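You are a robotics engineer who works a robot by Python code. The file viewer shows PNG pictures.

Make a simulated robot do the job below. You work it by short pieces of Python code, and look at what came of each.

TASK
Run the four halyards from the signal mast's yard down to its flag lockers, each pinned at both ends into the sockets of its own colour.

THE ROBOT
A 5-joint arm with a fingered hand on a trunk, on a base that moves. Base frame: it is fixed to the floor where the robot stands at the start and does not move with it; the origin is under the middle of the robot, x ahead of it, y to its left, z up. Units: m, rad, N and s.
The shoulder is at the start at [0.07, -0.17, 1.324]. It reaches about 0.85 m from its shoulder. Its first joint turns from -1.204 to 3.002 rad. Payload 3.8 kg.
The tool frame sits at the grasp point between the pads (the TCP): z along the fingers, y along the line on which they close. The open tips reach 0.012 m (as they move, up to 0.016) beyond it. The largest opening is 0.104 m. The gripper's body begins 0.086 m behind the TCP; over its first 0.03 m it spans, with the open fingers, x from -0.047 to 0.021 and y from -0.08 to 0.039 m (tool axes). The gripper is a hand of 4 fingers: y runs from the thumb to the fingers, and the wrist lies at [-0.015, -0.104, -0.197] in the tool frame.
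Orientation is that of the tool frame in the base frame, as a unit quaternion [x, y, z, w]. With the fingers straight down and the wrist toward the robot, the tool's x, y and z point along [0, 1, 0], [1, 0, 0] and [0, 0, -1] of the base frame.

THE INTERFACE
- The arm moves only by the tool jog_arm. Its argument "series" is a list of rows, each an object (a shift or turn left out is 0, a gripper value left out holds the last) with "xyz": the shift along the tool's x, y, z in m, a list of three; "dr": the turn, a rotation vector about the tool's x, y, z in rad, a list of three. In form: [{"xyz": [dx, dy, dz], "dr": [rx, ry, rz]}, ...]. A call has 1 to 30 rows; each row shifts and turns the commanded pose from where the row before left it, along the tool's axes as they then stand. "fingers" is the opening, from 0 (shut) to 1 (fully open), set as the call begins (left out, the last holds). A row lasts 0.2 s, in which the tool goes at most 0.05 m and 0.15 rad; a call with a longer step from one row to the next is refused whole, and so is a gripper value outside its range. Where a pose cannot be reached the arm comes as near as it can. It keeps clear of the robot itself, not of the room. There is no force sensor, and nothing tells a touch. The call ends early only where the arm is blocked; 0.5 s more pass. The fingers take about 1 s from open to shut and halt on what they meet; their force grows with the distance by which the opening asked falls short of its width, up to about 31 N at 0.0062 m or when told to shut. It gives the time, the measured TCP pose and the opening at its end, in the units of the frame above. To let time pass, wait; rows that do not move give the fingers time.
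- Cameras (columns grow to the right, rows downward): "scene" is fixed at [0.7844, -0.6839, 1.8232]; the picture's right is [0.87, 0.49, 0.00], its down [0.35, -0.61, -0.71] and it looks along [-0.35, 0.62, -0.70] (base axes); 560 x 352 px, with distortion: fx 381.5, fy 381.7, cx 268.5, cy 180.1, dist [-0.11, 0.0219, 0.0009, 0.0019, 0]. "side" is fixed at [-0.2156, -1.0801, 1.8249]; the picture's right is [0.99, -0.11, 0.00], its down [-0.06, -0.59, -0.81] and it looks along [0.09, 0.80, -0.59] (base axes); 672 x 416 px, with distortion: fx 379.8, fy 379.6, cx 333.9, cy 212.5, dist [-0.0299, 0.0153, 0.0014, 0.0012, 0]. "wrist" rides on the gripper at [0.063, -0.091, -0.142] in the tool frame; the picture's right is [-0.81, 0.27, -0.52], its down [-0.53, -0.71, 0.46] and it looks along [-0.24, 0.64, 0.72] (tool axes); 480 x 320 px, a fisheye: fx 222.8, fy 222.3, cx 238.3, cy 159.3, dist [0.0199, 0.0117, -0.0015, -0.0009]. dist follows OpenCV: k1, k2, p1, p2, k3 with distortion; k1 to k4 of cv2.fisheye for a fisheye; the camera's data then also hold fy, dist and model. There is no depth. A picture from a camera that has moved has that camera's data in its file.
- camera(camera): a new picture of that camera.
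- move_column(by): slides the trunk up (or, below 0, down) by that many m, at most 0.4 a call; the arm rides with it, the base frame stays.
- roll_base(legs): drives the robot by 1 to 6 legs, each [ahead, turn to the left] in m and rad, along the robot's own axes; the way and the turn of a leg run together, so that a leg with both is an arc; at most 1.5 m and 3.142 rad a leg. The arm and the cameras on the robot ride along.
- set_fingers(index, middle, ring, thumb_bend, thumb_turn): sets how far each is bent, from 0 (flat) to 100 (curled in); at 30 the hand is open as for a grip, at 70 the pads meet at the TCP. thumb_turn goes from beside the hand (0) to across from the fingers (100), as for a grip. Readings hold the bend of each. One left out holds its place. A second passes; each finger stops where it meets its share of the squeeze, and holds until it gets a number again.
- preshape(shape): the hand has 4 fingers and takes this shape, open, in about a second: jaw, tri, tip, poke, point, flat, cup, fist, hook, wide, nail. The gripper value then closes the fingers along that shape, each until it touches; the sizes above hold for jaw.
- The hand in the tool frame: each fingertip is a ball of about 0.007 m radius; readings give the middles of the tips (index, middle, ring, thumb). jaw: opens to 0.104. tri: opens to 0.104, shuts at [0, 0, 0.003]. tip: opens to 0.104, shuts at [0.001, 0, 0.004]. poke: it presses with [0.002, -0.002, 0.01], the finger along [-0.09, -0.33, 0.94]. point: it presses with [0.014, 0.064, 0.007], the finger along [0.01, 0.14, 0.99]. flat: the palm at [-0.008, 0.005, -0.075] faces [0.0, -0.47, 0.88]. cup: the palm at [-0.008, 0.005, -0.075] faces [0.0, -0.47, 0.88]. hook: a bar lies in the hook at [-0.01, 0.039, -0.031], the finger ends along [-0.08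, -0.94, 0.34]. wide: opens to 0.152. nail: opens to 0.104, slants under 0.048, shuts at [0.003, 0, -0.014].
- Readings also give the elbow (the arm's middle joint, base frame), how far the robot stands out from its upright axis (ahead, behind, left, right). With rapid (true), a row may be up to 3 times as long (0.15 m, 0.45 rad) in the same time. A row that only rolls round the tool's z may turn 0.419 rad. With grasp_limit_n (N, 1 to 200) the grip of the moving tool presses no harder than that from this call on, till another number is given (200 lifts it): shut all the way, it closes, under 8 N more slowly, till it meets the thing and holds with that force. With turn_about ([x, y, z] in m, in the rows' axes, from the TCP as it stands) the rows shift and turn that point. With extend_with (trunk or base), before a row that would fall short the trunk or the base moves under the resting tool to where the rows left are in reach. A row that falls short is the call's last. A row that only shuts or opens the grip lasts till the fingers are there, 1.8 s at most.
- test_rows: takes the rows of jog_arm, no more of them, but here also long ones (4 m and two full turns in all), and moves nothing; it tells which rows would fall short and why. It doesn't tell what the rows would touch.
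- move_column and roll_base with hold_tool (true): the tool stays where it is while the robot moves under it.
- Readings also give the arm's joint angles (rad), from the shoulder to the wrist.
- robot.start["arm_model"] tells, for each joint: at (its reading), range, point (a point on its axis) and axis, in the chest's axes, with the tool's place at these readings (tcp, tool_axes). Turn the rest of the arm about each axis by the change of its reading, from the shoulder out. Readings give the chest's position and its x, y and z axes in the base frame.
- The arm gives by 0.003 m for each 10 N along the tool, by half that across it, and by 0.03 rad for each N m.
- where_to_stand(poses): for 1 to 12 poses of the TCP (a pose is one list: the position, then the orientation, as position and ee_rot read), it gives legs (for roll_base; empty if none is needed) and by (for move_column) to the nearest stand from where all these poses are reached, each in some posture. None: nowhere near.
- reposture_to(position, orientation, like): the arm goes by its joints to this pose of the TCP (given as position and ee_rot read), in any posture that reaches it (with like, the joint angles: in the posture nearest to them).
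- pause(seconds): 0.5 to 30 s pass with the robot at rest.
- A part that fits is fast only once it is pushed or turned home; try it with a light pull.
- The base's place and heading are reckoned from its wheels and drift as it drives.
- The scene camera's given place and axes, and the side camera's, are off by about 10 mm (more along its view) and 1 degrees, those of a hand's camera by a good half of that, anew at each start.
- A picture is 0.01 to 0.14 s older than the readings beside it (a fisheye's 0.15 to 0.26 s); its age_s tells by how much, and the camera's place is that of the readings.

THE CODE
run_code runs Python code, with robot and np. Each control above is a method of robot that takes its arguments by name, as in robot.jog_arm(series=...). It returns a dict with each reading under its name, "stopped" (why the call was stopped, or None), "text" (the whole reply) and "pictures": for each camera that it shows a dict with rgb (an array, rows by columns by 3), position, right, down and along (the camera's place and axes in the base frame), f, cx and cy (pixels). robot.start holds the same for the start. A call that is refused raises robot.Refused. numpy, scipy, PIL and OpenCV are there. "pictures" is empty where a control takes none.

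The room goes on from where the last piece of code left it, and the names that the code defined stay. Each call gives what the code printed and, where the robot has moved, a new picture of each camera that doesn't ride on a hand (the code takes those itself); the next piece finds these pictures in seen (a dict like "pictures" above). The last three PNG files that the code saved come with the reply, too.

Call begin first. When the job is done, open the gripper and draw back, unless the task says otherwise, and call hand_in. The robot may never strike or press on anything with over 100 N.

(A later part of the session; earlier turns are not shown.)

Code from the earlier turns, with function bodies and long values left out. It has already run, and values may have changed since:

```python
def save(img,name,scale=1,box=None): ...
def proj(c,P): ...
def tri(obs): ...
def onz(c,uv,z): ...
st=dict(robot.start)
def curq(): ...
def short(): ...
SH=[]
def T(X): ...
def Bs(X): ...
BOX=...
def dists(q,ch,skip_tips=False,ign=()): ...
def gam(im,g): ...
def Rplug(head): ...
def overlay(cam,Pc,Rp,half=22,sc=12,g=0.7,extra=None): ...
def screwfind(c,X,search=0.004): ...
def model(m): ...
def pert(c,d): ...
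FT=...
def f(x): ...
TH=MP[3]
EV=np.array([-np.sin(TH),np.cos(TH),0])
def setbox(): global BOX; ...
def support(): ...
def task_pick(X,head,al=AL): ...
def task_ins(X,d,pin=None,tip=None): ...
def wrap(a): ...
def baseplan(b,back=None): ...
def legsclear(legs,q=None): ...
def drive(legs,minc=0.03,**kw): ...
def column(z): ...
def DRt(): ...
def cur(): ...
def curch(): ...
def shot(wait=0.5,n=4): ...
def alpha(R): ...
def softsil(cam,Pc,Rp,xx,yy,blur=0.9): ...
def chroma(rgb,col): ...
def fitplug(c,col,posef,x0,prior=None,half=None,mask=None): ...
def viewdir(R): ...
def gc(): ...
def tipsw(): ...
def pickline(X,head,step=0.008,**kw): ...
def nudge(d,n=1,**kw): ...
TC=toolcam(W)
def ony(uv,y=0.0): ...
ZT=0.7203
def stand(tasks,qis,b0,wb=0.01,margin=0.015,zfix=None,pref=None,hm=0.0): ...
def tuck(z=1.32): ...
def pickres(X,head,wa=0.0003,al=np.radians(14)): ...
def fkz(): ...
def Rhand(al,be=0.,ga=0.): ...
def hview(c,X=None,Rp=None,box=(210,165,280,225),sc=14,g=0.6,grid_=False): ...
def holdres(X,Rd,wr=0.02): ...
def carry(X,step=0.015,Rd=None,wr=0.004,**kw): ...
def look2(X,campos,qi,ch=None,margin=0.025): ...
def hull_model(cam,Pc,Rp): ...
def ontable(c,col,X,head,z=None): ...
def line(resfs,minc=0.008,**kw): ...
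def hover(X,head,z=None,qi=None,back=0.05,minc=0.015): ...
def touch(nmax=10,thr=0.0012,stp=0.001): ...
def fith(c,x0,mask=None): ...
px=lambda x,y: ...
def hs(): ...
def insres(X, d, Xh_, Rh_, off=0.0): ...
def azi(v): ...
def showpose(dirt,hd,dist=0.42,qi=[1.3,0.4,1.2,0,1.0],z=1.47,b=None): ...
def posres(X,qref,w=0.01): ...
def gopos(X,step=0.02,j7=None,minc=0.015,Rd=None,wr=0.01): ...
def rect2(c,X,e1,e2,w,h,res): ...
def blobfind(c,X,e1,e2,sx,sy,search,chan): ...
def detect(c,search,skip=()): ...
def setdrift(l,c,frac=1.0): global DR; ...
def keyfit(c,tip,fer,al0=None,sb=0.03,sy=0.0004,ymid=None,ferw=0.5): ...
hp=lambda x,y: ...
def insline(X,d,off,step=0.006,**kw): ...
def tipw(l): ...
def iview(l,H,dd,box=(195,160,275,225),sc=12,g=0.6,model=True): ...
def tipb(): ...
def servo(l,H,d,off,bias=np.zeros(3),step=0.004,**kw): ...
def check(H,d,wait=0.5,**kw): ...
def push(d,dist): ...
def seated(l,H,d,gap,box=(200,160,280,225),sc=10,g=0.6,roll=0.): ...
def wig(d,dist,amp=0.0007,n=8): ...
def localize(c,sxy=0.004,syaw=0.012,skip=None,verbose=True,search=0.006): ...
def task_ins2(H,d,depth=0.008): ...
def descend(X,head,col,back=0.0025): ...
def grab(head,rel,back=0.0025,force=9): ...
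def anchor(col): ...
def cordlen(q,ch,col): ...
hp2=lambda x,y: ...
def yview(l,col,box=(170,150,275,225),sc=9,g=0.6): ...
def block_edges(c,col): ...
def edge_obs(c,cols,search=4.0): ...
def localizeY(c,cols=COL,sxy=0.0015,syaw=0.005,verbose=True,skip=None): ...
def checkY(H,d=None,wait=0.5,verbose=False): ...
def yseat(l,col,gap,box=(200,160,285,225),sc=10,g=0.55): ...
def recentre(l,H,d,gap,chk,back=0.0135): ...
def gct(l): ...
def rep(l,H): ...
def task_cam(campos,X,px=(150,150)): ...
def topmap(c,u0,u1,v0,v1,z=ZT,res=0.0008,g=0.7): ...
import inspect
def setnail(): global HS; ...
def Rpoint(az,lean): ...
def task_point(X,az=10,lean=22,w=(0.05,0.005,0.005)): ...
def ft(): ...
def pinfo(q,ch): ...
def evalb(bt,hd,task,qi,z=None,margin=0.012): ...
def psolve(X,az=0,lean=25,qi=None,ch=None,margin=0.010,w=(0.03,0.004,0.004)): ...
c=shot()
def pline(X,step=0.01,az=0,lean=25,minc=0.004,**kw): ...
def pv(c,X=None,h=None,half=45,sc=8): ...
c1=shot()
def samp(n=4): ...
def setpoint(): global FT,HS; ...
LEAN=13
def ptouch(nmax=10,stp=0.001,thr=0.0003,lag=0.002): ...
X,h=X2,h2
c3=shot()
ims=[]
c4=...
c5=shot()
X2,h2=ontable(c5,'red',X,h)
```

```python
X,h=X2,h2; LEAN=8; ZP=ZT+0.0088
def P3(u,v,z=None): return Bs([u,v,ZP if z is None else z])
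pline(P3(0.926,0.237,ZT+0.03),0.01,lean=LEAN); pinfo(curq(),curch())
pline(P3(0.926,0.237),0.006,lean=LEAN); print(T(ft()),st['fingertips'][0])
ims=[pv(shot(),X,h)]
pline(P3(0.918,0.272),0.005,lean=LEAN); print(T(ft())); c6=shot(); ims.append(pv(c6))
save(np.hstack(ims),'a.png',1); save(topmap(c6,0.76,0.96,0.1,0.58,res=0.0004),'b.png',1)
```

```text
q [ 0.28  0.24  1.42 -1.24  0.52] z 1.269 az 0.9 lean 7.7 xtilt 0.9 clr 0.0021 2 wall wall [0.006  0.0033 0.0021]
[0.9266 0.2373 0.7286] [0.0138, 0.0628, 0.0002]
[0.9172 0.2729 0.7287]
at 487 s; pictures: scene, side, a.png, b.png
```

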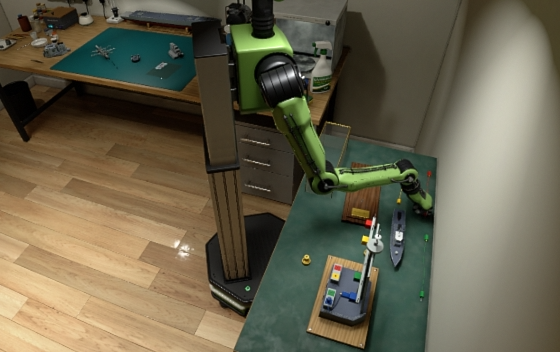

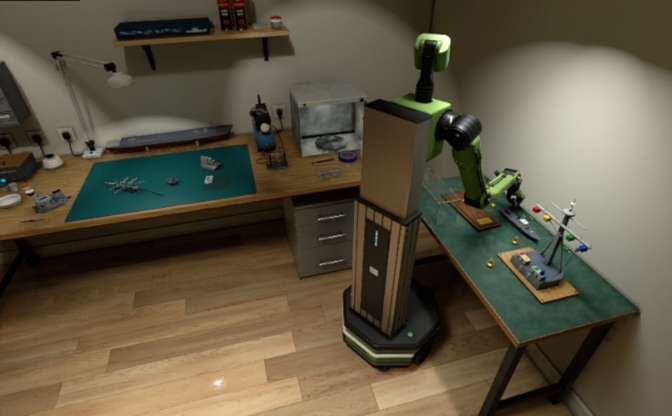

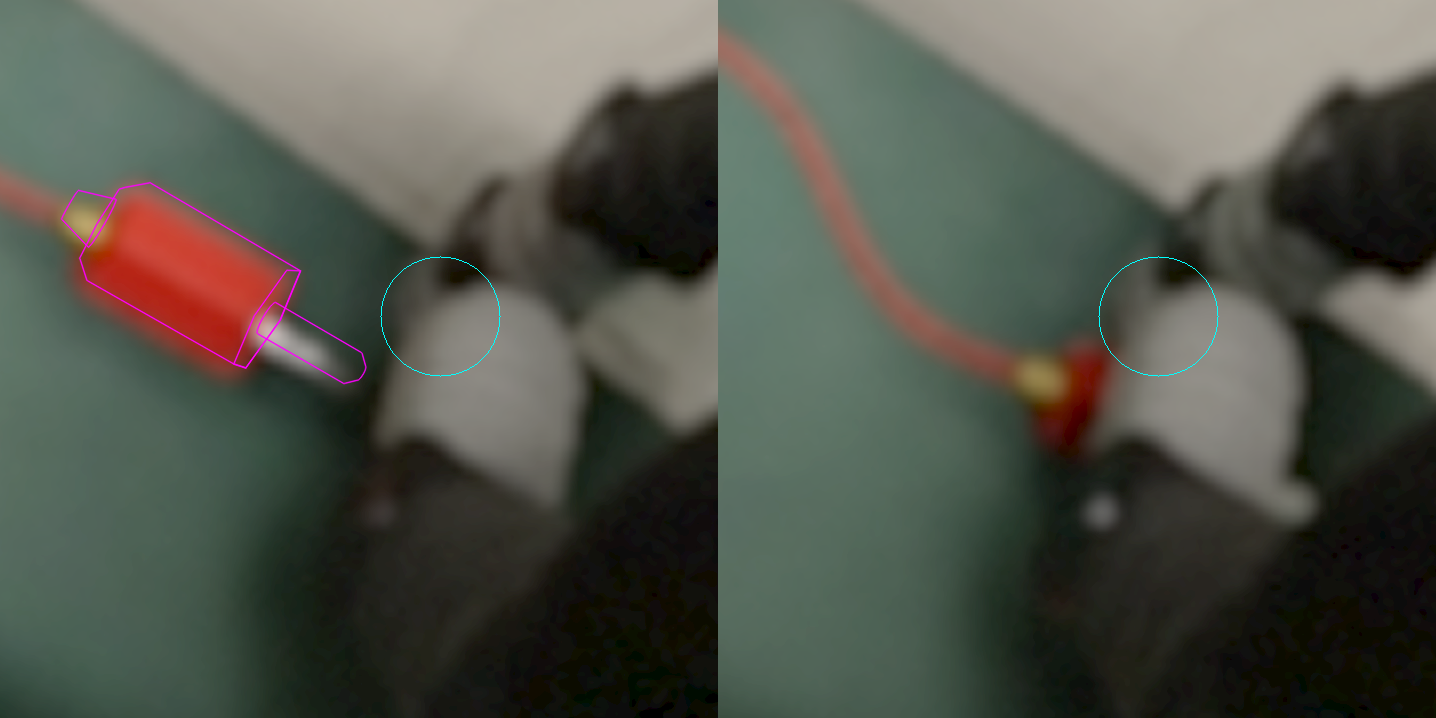

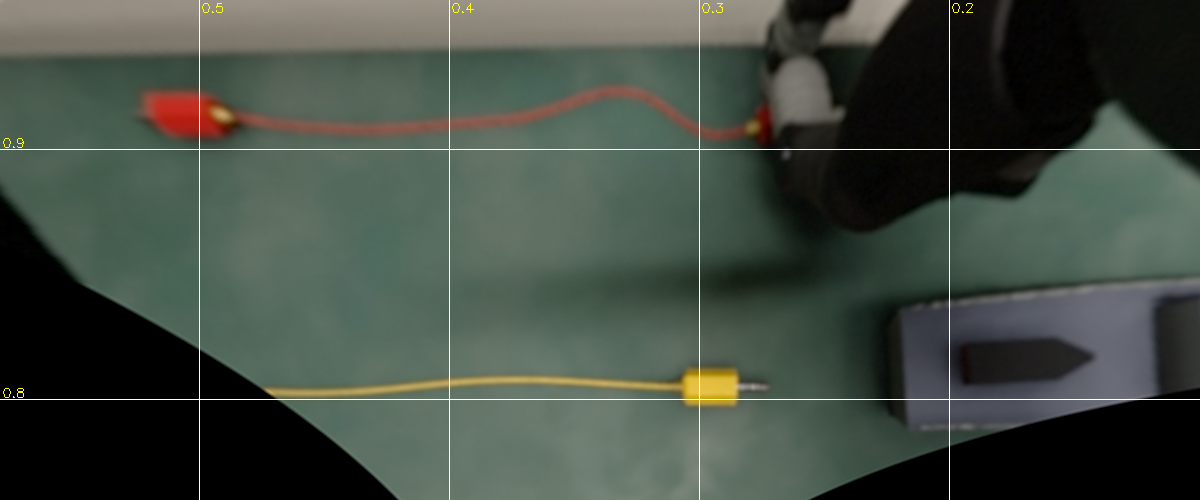

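```python
uv=proj(TC,FT)[0]; o=np.array([uv[0]-55,uv[1]-40])
def pp(x,y): return o+np.array([x,y])/8
F=onz(c6,pp(324,380),ZT+0.006); Pn=onz(c6,pp(585,500),ZT+0.006); print('ferrule',T(F),'pin tip',T(Pn),np.linalg.norm(F-Pn),'tip',T(c6['tool'][0]+c6['tool'][1]@FT),'cam',T(c6['position']))
print(st['fingertips'][0])
# ship geometry by triangulation from the first two views
ca,cb=[s for s in SH if s is c][0],c1
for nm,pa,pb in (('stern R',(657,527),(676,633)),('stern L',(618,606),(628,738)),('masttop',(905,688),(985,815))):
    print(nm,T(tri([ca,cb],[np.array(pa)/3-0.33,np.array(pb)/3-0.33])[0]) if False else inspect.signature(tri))
```

```text
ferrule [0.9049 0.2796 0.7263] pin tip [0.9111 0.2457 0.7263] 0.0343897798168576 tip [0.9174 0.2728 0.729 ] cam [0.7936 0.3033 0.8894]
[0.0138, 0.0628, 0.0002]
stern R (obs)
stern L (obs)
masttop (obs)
at 487 s; pictures: none, as the robot has not moved
```

```python
for nm,pa,pb in (('stern R',(657,527),(676,633)),('stern L',(618,606),(628,738)),('masttop',(905,688),(985,815))):
    X_,e=tri([(ca,np.array(pa)/3-0.33),(cb,np.array(pb)/3-0.33)]); print(nm,T(X_),e)
pline(P3(0.919,0.268),0.005,lean=10)
pline(P3(0.895,0.268),0.005,lean=15); c6=shot(); ims=[pv(c6)]
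pline(P3(0.87,0.272),0.005,lean=20); c7=shot(); ims.append(pv(c7)); pinfo(curq(),curch())
save(np.hstack(ims),'a.png',1); save(topmap(c7,0.76,0.96,0.1,0.58,res=0.0004),'b.png',1)
```

```text
stern R [0.8289 0.2372 0.7551] [[0.0, -0.0], [-0.0, 0.0]]
stern L [0.7912 0.2341 0.7517] [[0.5, -0.0], [-0.7, 0.1]]
masttop [0.8174 0.0984 0.7827] [[-0.3, 0.2], [0.3, -0.2]]
   q [ 0.32  0.14  1.4  -1.46  0.51] z 1.269 az 0.1 lean 20.1 xtilt 0.3 clr 0.0133 6 ship wall [0.0627 0.057  0.0523]
at 492 s; pictures: scene, side, a.png, b.png
```

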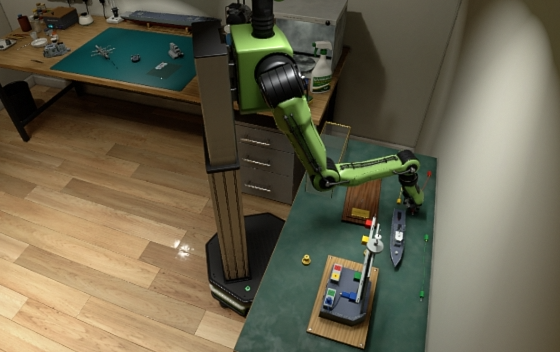

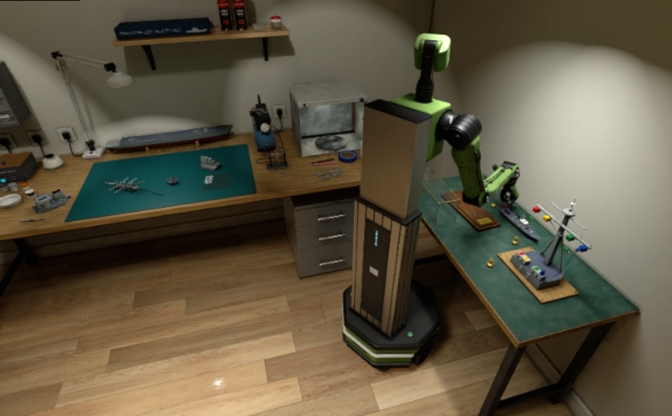

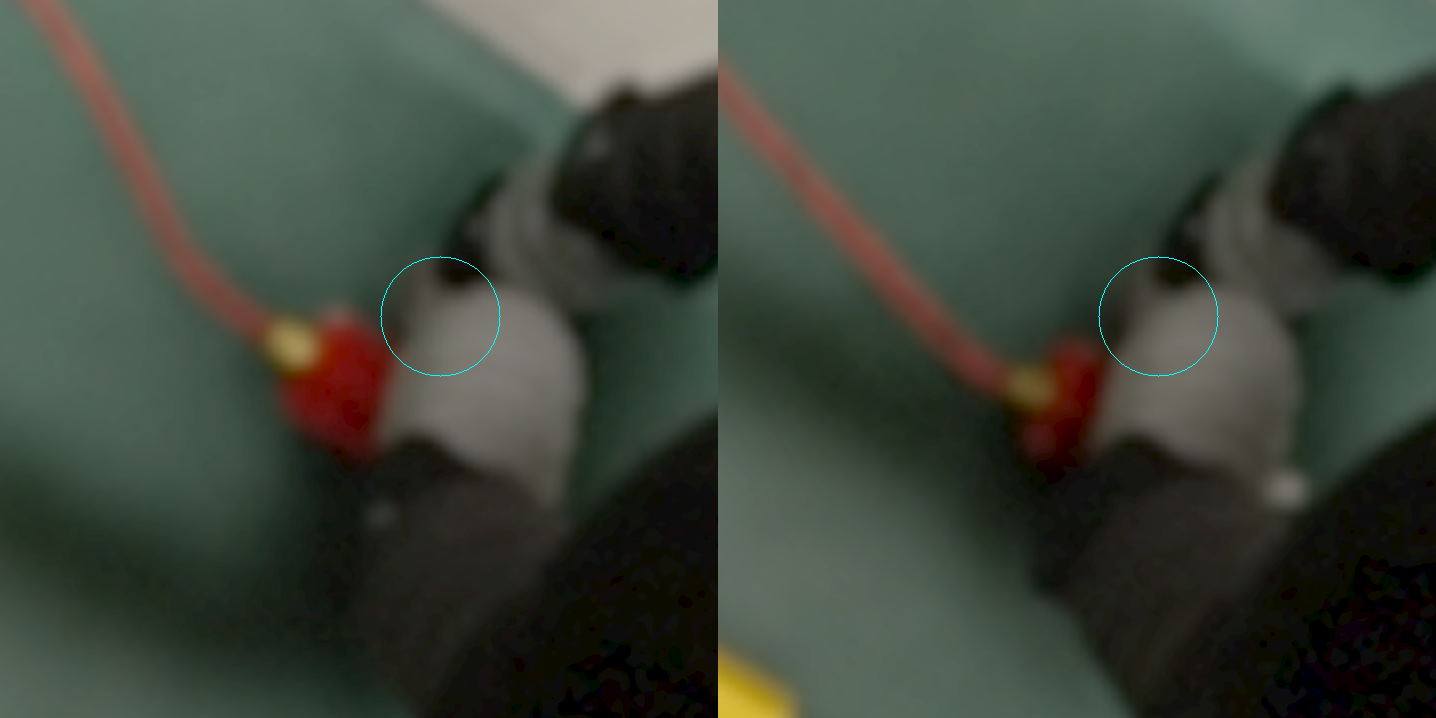

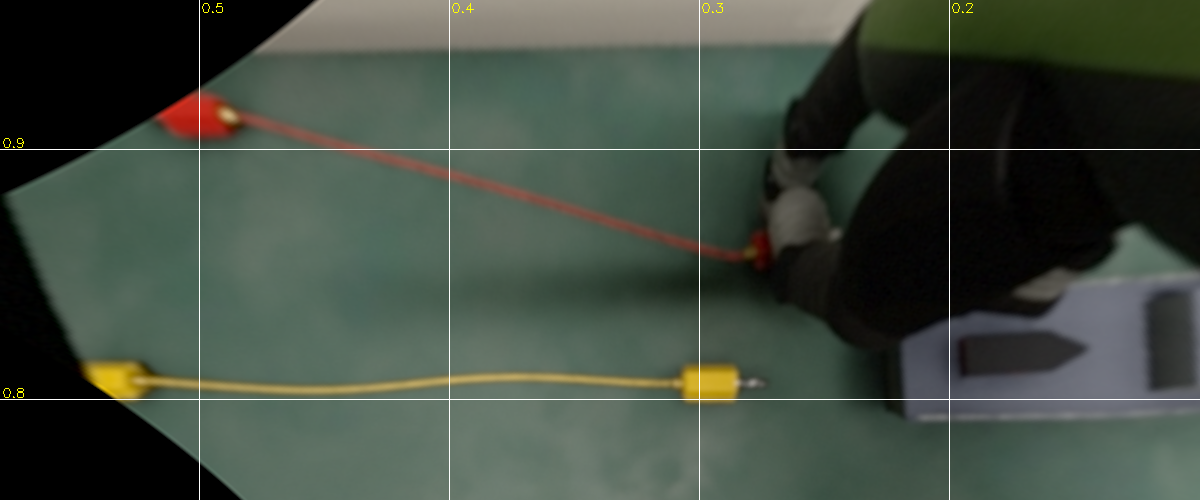

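```python
BOX['ship']=(np.array([0.788,-0.03,0.72]),np.array([0.837,0.24,0.757]))
pline(P3(0.846,0.278),0.005,lean=22)
pline(P3(0.85,0.278),0.005,lean=22); pline(P3(0.855,0.275,ZT+0.06),0.012,lean=22)
pline(P3(0.905,0.125,ZT+0.07),0.02,lean=15); pinfo(curq(),curch())
c8=shot(); XG,hG=ontable(c8,'green',Bs([0.92,0.153,ZT+0.006]),TH+np.pi/2); print(T(XG),np.degrees(hG-TH))
save(pv(c8,XG,hG),'a.png',1); save(topmap(c8,0.76,0.96,-0.05,0.45,res=0.0004),'b.png',1); save(gam(c8['rgb'],0.6),'c.png',3)
```

```text
q [ 0.24  0.4   1.62 -1.65  0.53] z 1.269 az -8.7 lean 14.0 xtilt -12.5 clr 0.0221 2 wall wall [0.0299 0.0253 0.0221]
[0.9203 0.1538 0.7263] 91.48254029347466
at 499 s; pictures: scene, side, a.png, b.png, c.png
```

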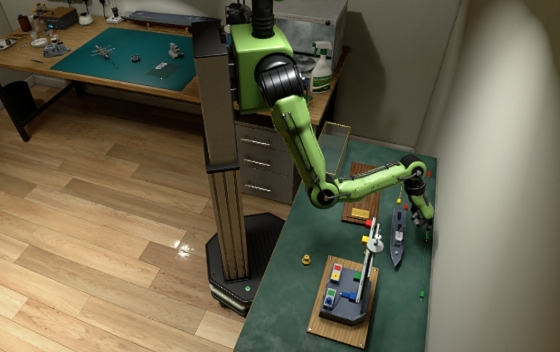

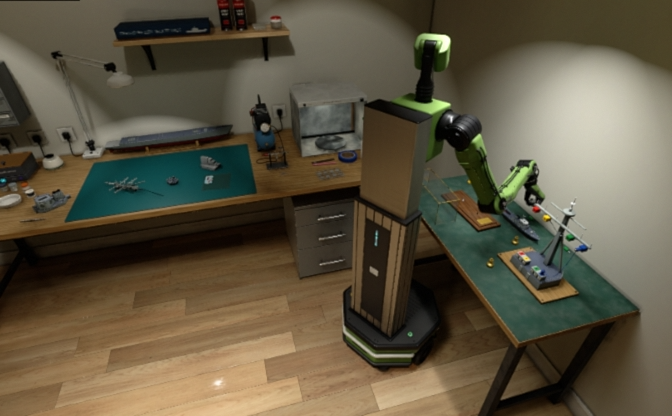

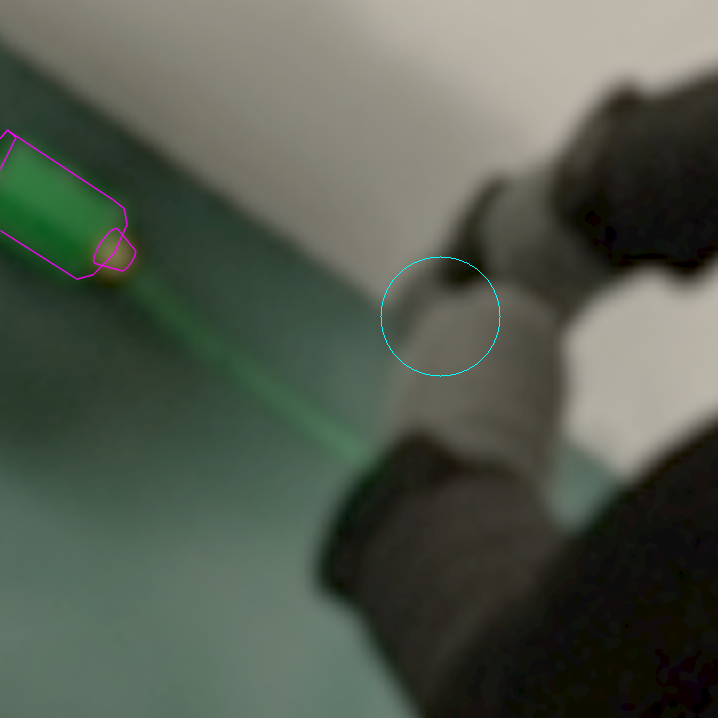

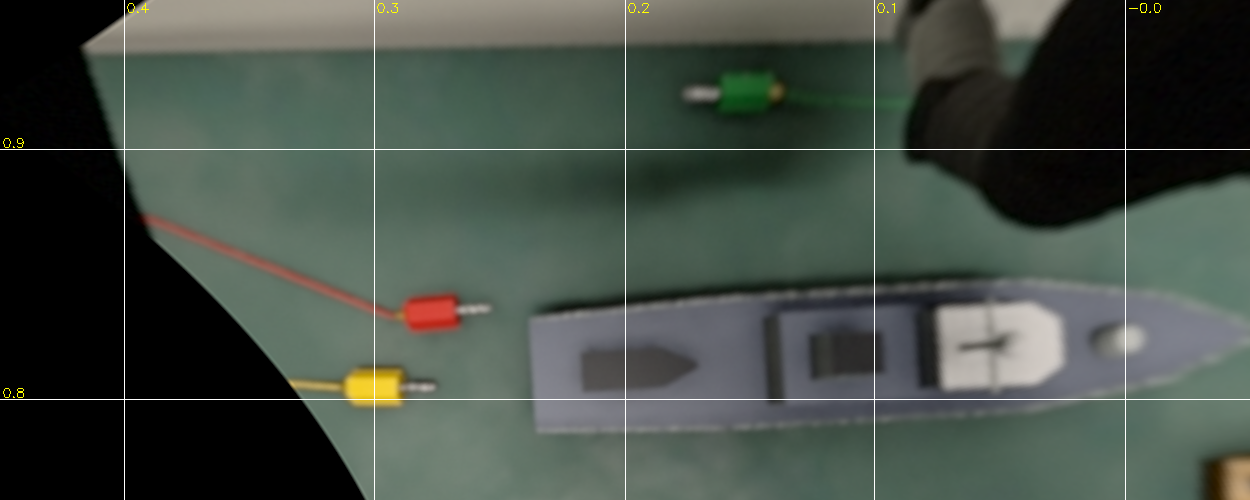

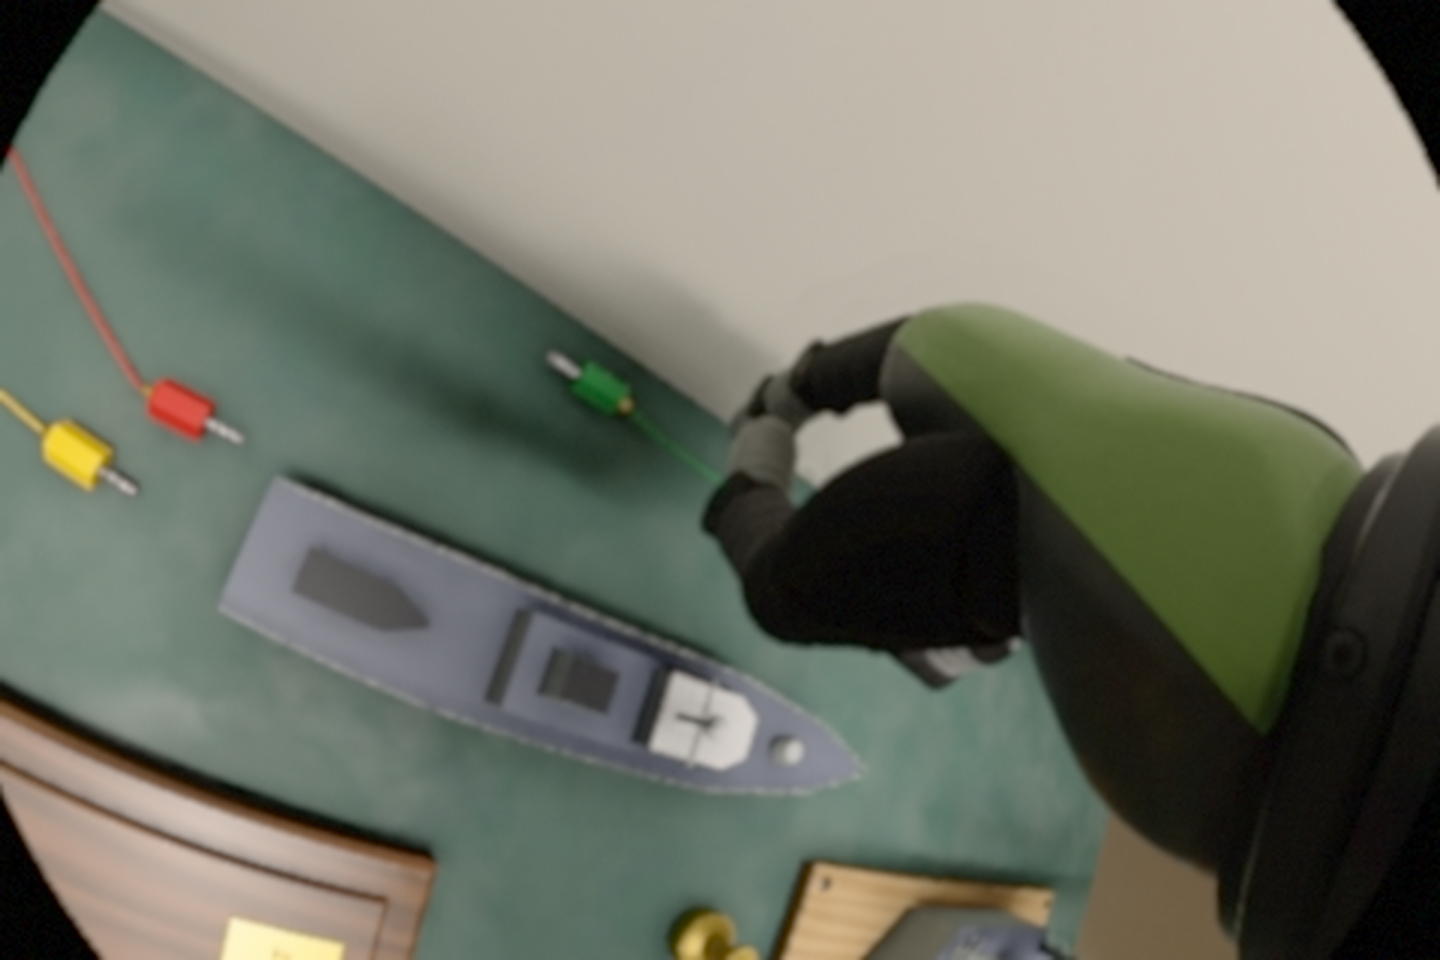

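```python
BOX['wall']=(np.array([0.9415,-2,0]),np.array([1.5,2,3.]))
BOX['ship']=(np.array([0.788,-0.02,0.72]),np.array([0.840,0.24,0.757]))
BOX['shipS']=(np.array([0.798,0.055,0.72]),np.array([0.833,0.155,0.783]))
BOX['shipM']=(np.array([0.803,0.085,0.72]),np.array([0.831,0.11,0.80]))
for az,ln in ((-25,5),(-25,10),(0,8),(-40,8)):
  for u in (0.9305,0.905):
    q,e=psolve(P3(u,0.153),az,ln,margin=0.006); print(az,ln,round(e,4),end=''); pinfo(q,curch()); sd,ks=dists(q,curch()); print('      ',[(i,ks[sd[i].argmin()],round(sd[i].min(),3)) for i in range(3,len(sd)) if sd[i].min()<0.012])
FT0=FT.copy(); FT=np.array([-0.0025,0.0595,0.0035])
for u,v in ((0.895,0.13),(0.885,0.22),(0.88,0.29)):
    q,e=psolve(P3(u,v),90,20,qi=[0.3,0.5,1.3,-1.2,-1.0],margin=0.008,w=(0.004,0.004,0.03)); print(round(e,4),end=''); pinfo(q,curch()); sd,ks=dists(q,curch()); print('      ',[(i,ks[sd[i].argmin()],round(sd[i].min(),3)) for i in range(3,len(sd)) if sd[i].min()<0.03])
FT=FT0
```

```text
-25 5 0.0   q [ 0.24  0.35  1.37 -1.24  0.39] z 1.269 az 3.1 lean 9.6 xtilt -10.3 clr -0.0019 2 wall wall [ 0.0028 -0.0002 -0.0019]
       [(11, 'shipS', np.float64(0.004))]
-25 5 0.0   q [ 0.26  0.35  1.4  -1.33 -0.3 ] z 1.269 az 32.7 lean 21.8 xtilt -24.2 clr 0.0041 11 shipS wall [0.0283 0.0264 0.0252]
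       [(11, 'shipS', np.float64(0.004))]
-25 10 0.0   q [ 0.23  0.33  1.37 -1.26  0.92] z 1.269 az -21.5 lean 9.9 xtilt 4.3 clr -0.0006 2 wall wall [ 0.0028  0.0002 -0.0006]
       [(11, 'shipS', np.float64(0.01))]
-25 10 0.0   q [ 0.3   0.34  1.36 -1.4  -0.12] z 1.269 az 23.1 lean 22.4 xtilt -20.4 clr 0.004 11 shipS wall [0.0283 0.0246 0.0216]
       [(11, 'shipS', np.float64(0.004))]
0 8 0.0   q [ 0.24  0.36  1.37 -1.23  0.28] z 1.269 az 8.2 lean 9.9 xtilt -13.1 clr -0.0014 2 wall wall [ 0.0028  0.     -0.0014]
       [(11, 'shipS', np.float64(0.005))]
0 8 0.0   q [ 0.22  0.36  1.43 -1.28 -0.37] z 1.269 az 36.9 lean 20.8 xtilt -26.5 clr 0.003 11 shipS wall [0.0283 0.0275 0.0273]
       [(11, 'shipS', np.float64(0.003))]
-40 8 0.0   q [ 0.17  0.34  1.42 -1.15  1.05] z 1.269 az -24.1 lean 7.1 xtilt 11.1 clr 0.0024 2 wall wall [0.0028 0.0016 0.0024]
       [(11, 'ship', np.float64(0.006)), (12, 'shipS', np.float64(0.006))]
-40 8 0.0   q [ 0.32  0.34  1.34 -1.43 -0.04] z 1.269 az 18.8 lean 22.6 xtilt -18.9 clr 0.0038 11 shipS wall [0.0283 0.024  0.0203]
       [(11, 'shipS', np.float64(0.004))]
0.0   q [ 0.55  0.32  1.01 -1.55 -1.26] z 1.269 az 86.7 lean 51.0 xtilt -5.9 clr 0.008 14 wall wall [0.0548 0.0542 0.0528]
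       [(3, 'ship', np.float64(0.027)), (5, 'shipS', np.float64(0.029)), (6, 'wall', np.float64(0.027)), (7, 'wall', np.float64(0.009)), (8, 'wall', np.float64(0.008)), (9, 'wall', np.float64(0.013)), (10, 'wall', np.float64(0.016)), (13, 'wall', np.float64(0.01)), (14, 'wall', np.float64(0.008))]
0.0   q [ 0.63  0.2   0.92 -1.54 -1.2 ] z 1.269 az 88.2 lean 44.9 xtilt -4.6 clr 0.0099 14 wall wall [0.0648 0.0638 0.0618]
       [(3, 'ship', np.float64(0.019)), (4, 'ship', np.float64(0.029)), (7, 'wall', np.float64(0.017)), (8, 'wall', np.float64(0.015)), (9, 'wall', np.float64(0.02)), (10, 'wall', np.float64(0.021)), (13, 'wall', np.float64(0.014)), (14, 'wall', np.float64(0.01))]
0.0   q [ 0.69  0.11  0.84 -1.47 -1.15] z 1.269 az 88.5 lean 39.8 xtilt -5.5 clr 0.0177 14 wall wall [0.0698 0.0691 0.0673]
       [(7, 'wall', np.float64(0.022)), (8, 'wall', np.float64(0.021)), (9, 'wall', np.float64(0.026)), (10, 'wall', np.float64(0.028)), (13, 'wall', np.float64(0.021)), (14, 'wall', np.float64(0.018))]
at 499 s; pictures: none, as the robot has not moved
```

```python
def prep(X,az,ln,margin=0.004):
    q,e=psolve(X,az,ln,margin=margin); pinfo(q,curch()); return q
_ps=psolve
def psolve(X,az=0,lean=25,qi=None,ch=None,margin=0.004,w=(0.03,0.01,0.01)): return _ps(X,az,lean,qi,ch,margin,w)
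for u,z,az,ln in ((0.929,0.04,-28,7),(0.93,0.0088,-28,7),(0.92,0.0088,-25,20),(0.905,0.0088,-20,30),(0.895,0.0088,-20,32)): prep(P3(u,0.154,ZT+z),az,ln)
pline(P3(0.925,0.154,ZT+0.045),0.012,az=-28,lean=7)
pline(P3(0.930,0.154,ZT+0.022),0.006,az=-28,lean=7); c9=shot(); print(T(ft()),st['fingertips'][0])
save(pv(c9,XG,hG),'a.png',1); save(gam(c9['rgb'],0.6),'c.png',3)
```

```text
q [ 0.2   0.35  1.51 -1.32  0.97] z 1.269 az -22.1 lean 7.7 xtilt 6.4 clr 0.0025 2 wall wall [0.0043 0.0024 0.0025]
   q [ 0.19  0.34  1.41 -1.19  0.96] z 1.269 az -21.2 lean 7.8 xtilt 7.3 clr 0.0015 2 wall wall [0.0033 0.0014 0.0015]
   q [ 0.39  0.3   1.24 -1.5   0.89] z 1.269 az -27.8 lean 19.4 xtilt -4.0 clr 0.0038 2 wall wall [0.0133 0.0078 0.0038]
   q [ 0.53  0.29  1.06 -1.65  0.74] z 1.269 az -28.0 lean 28.2 xtilt -12.3 clr 0.0101 9 wall wall [0.0283 0.02   0.0126]
   q [ 0.53  0.29  1.06 -1.69  0.73] z 1.269 az -29.0 lean 30.0 xtilt -13.7 clr 0.0156 9 wall wall [0.0383 0.0295 0.0215]
[0.9296 0.1546 0.7417] [0.0138, 0.0628, 0.0002]
at 503 s; pictures: scene, side, a.png, c.png
```

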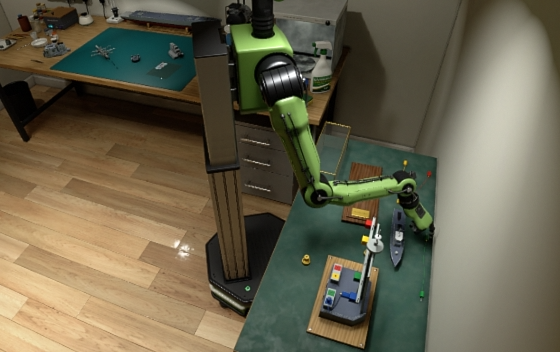

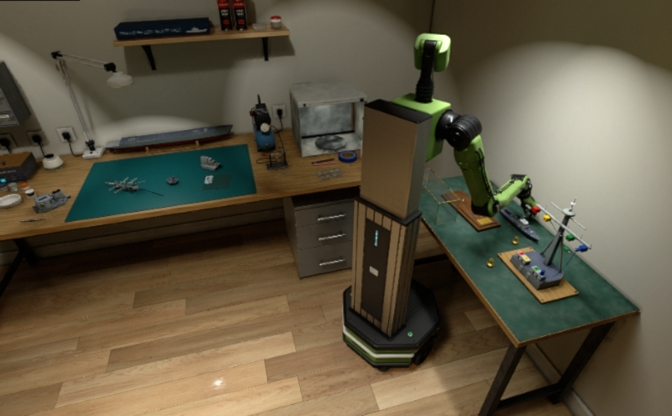

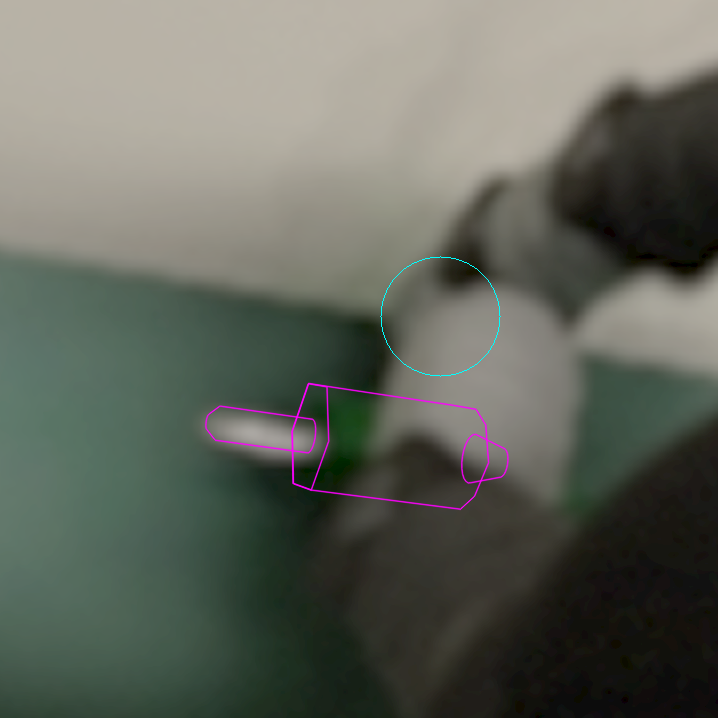

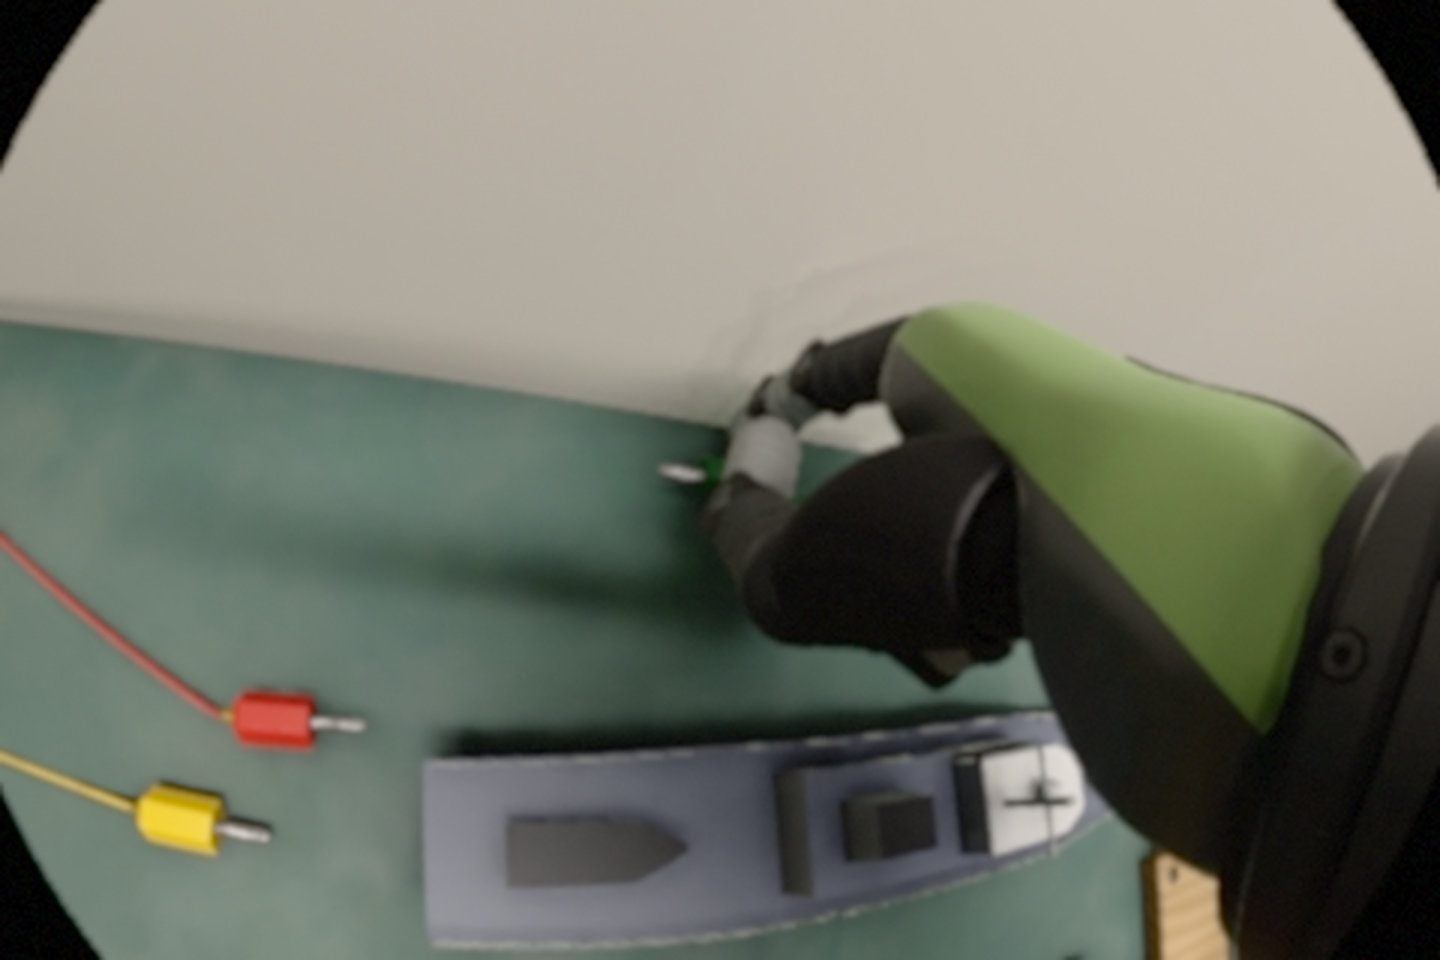

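```python
pline(P3(0.9318,0.154,ZT+0.017),0.004,az=-28,lean=7,minc=0.002); pline(P3(0.9318,0.154),0.003,az=-28,lean=8,minc=0.002); print(T(ft()),st['fingertips'][0])
ims=[pv(shot(),XG,hG)]
pline(P3(0.926,0.154),0.003,az=-27,lean=13,minc=0.002)
pline(P3(0.919,0.154),0.004,az=-25,lean=20,minc=0.002)
pline(P3(0.908,0.155),0.004,az=-20,lean=28); print(T(ft()))
pline(P3(0.912,0.155),0.004,az=-20,lean=26); pline(P3(0.912,0.15,ZT+0.03),0.01,az=-20,lean=26); pline(P3(0.897,0.128,ZT+0.03),0.01,az=-20,lean=28); pinfo(curq(),curch())
c10=shot(); XG,hG=ontable(c10,'green',Bs([0.897,0.155,ZT+0.006]),TH+np.pi/2); print(T(XG),np.degrees(hG-TH)); ims.append(pv(c10,XG,hG))
save(np.hstack(ims),'a.png',1); save(gam(c10['rgb'],0.6),'c.png',3)
```

```text
[0.933  0.1539 0.7289] [0.0138, 0.0628, 0.0002]
[0.9074 0.1558 0.7278]
   q [ 0.45  0.33  1.24 -1.75  0.75] z 1.269 az -29.2 lean 26.0 xtilt -14.1 clr 0.0193 4 shipS wall [0.039  0.031  0.0239]
[0.8936 0.152  0.7263] 93.29366033054343
at 513 s; pictures: scene, side, a.png, c.png
```

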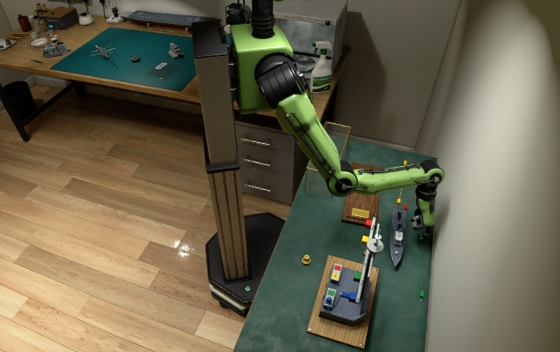

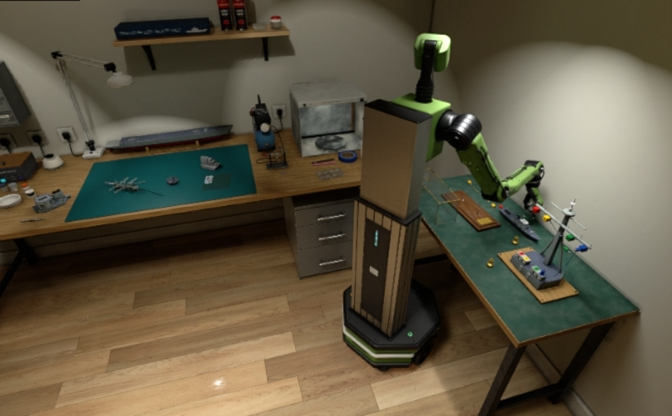

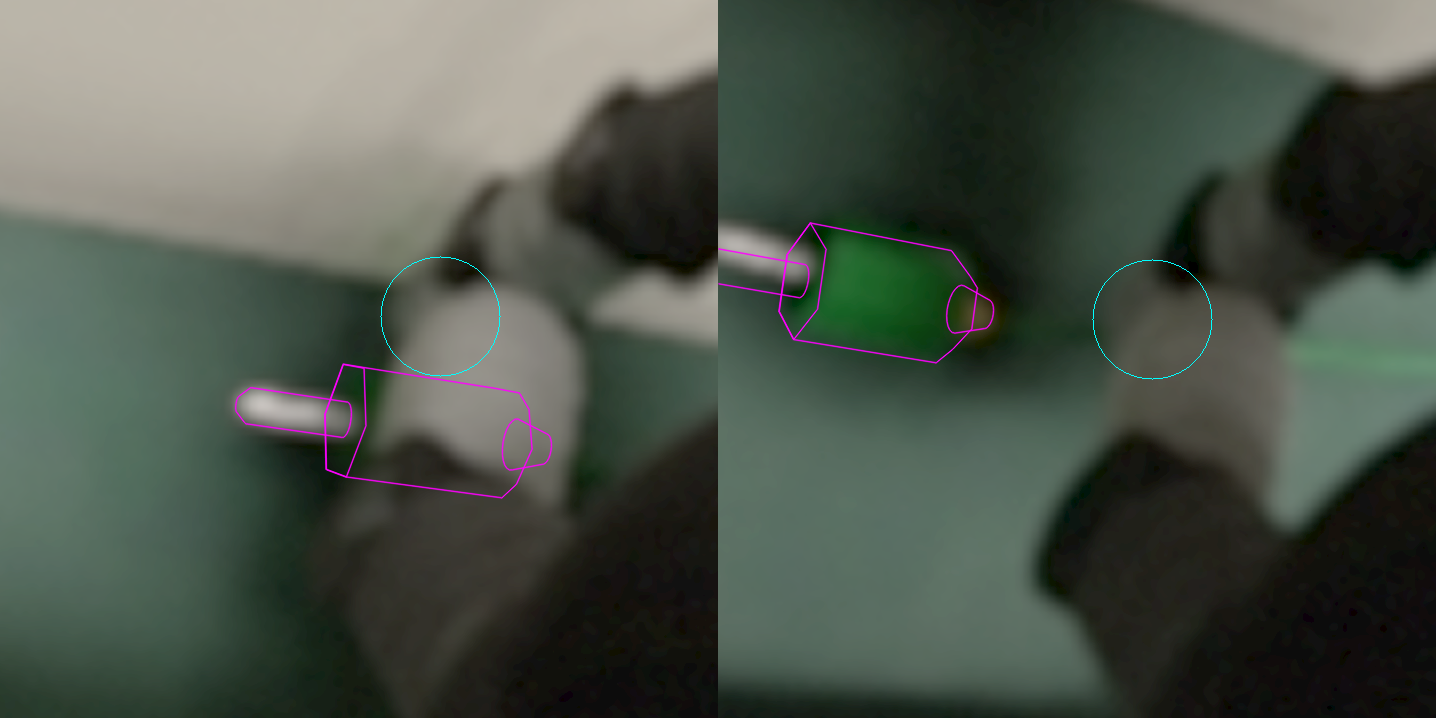

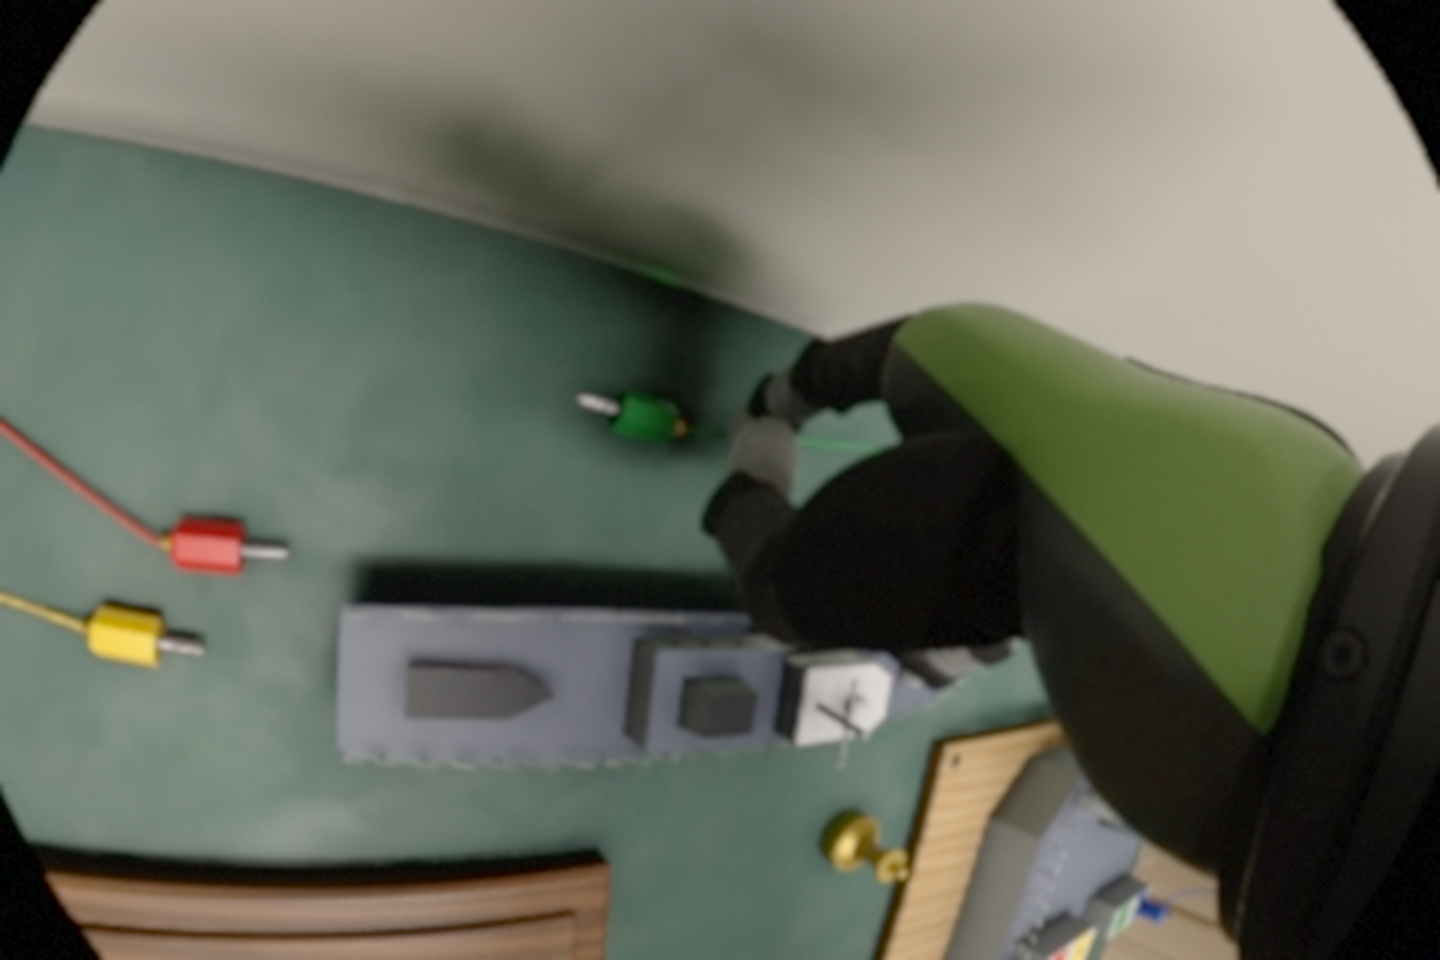

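```python
def pinblob(c,X,h,rad=0.011):
    P=X+Rplug(h)[:,0]*0.0175; uv=proj(c,P)[0]; rp=rad/np.linalg.norm(P-c['position'])*223
    yy,xx=np.mgrid[:320,:480]; m=np.hypot(xx-uv[0],yy-uv[1])<rp
    g=c['rgb'][...,0]*0.5+c['rgb'][...,2]*0.5; bg=np.median(g[m]); top=g[m].max()
    w=np.clip((g-bg)/(top-bg)-0.4,0,1)*m
    return onz(c,np.array([(w*xx).sum(),(w*yy).sum()])/w.sum(),ZT+0.0065),top-bg
def track(c,col,X,h):
    X2,h2=ontable(c,col,X,h); P,qq=pinblob(c,X2,h2); d=P-X2; h3=np.arctan2(d[1],d[0])
    return X2,h3,h2,np.linalg.norm(d[:2])
XG,hG,h2,dd=track(c10,'green',XG,hG); print(T(XG),np.degrees([hG-TH,h2-TH]),dd)
ZR=ZT+0.0135; KW=dict(az=-20,lean=28)
a=Rplug(hG)[:,0]; S=XG-a*0.022; S[2]=ZT+0.03; pline(S,0.01,**KW); S[2]=ZR; pline(S,0.005,**KW); pinfo(curq(),curch())
ims=[]
c=shot(); XG,hG,h2,dd=track(c,'green',XG,hG); print(T(XG),np.degrees([hG-TH,h2-TH]).round(1),round(dd,4),'finger rel',(Rplug(hG).T@(ft()-XG)*1000).round(1)); ims.append(pv(c,XG,hG))
a=Rplug(hG)[:,0]; S=XG-a*0.009; S[2]=ZR; pline(S,0.004,**KW)
c=shot(); XG,hG,h2,dd=track(c,'green',XG+a*0.008,hG); print(T(XG),np.degrees([hG-TH,h2-TH]).round(1),round(dd,4),'finger rel',(Rplug(hG).T@(ft()-XG)*1000).round(1)); ims.append(pv(c,XG,hG))
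save(np.hstack(ims),'a.png',1)
```

```text
[0.8935 0.1521 0.7263] [85.4274 92.572 ] 0.017988734851722258
   q [ 0.43  0.32  1.21 -1.7   0.75] z 1.269 az -28.3 lean 26.1 xtilt -13.3 clr 0.0108 11 shipS wall [0.0432 0.0352 0.0282]
[0.8949 0.1524 0.7263] [89.1 92.8] 0.0193 finger rel [-20.4   3.7   6.3]
[0.8975 0.1587 0.7263] [92.6 94. ] 0.0194 finger rel [-15.9   3.2   7.5]
at 517 s; pictures: scene, side, a.png
```

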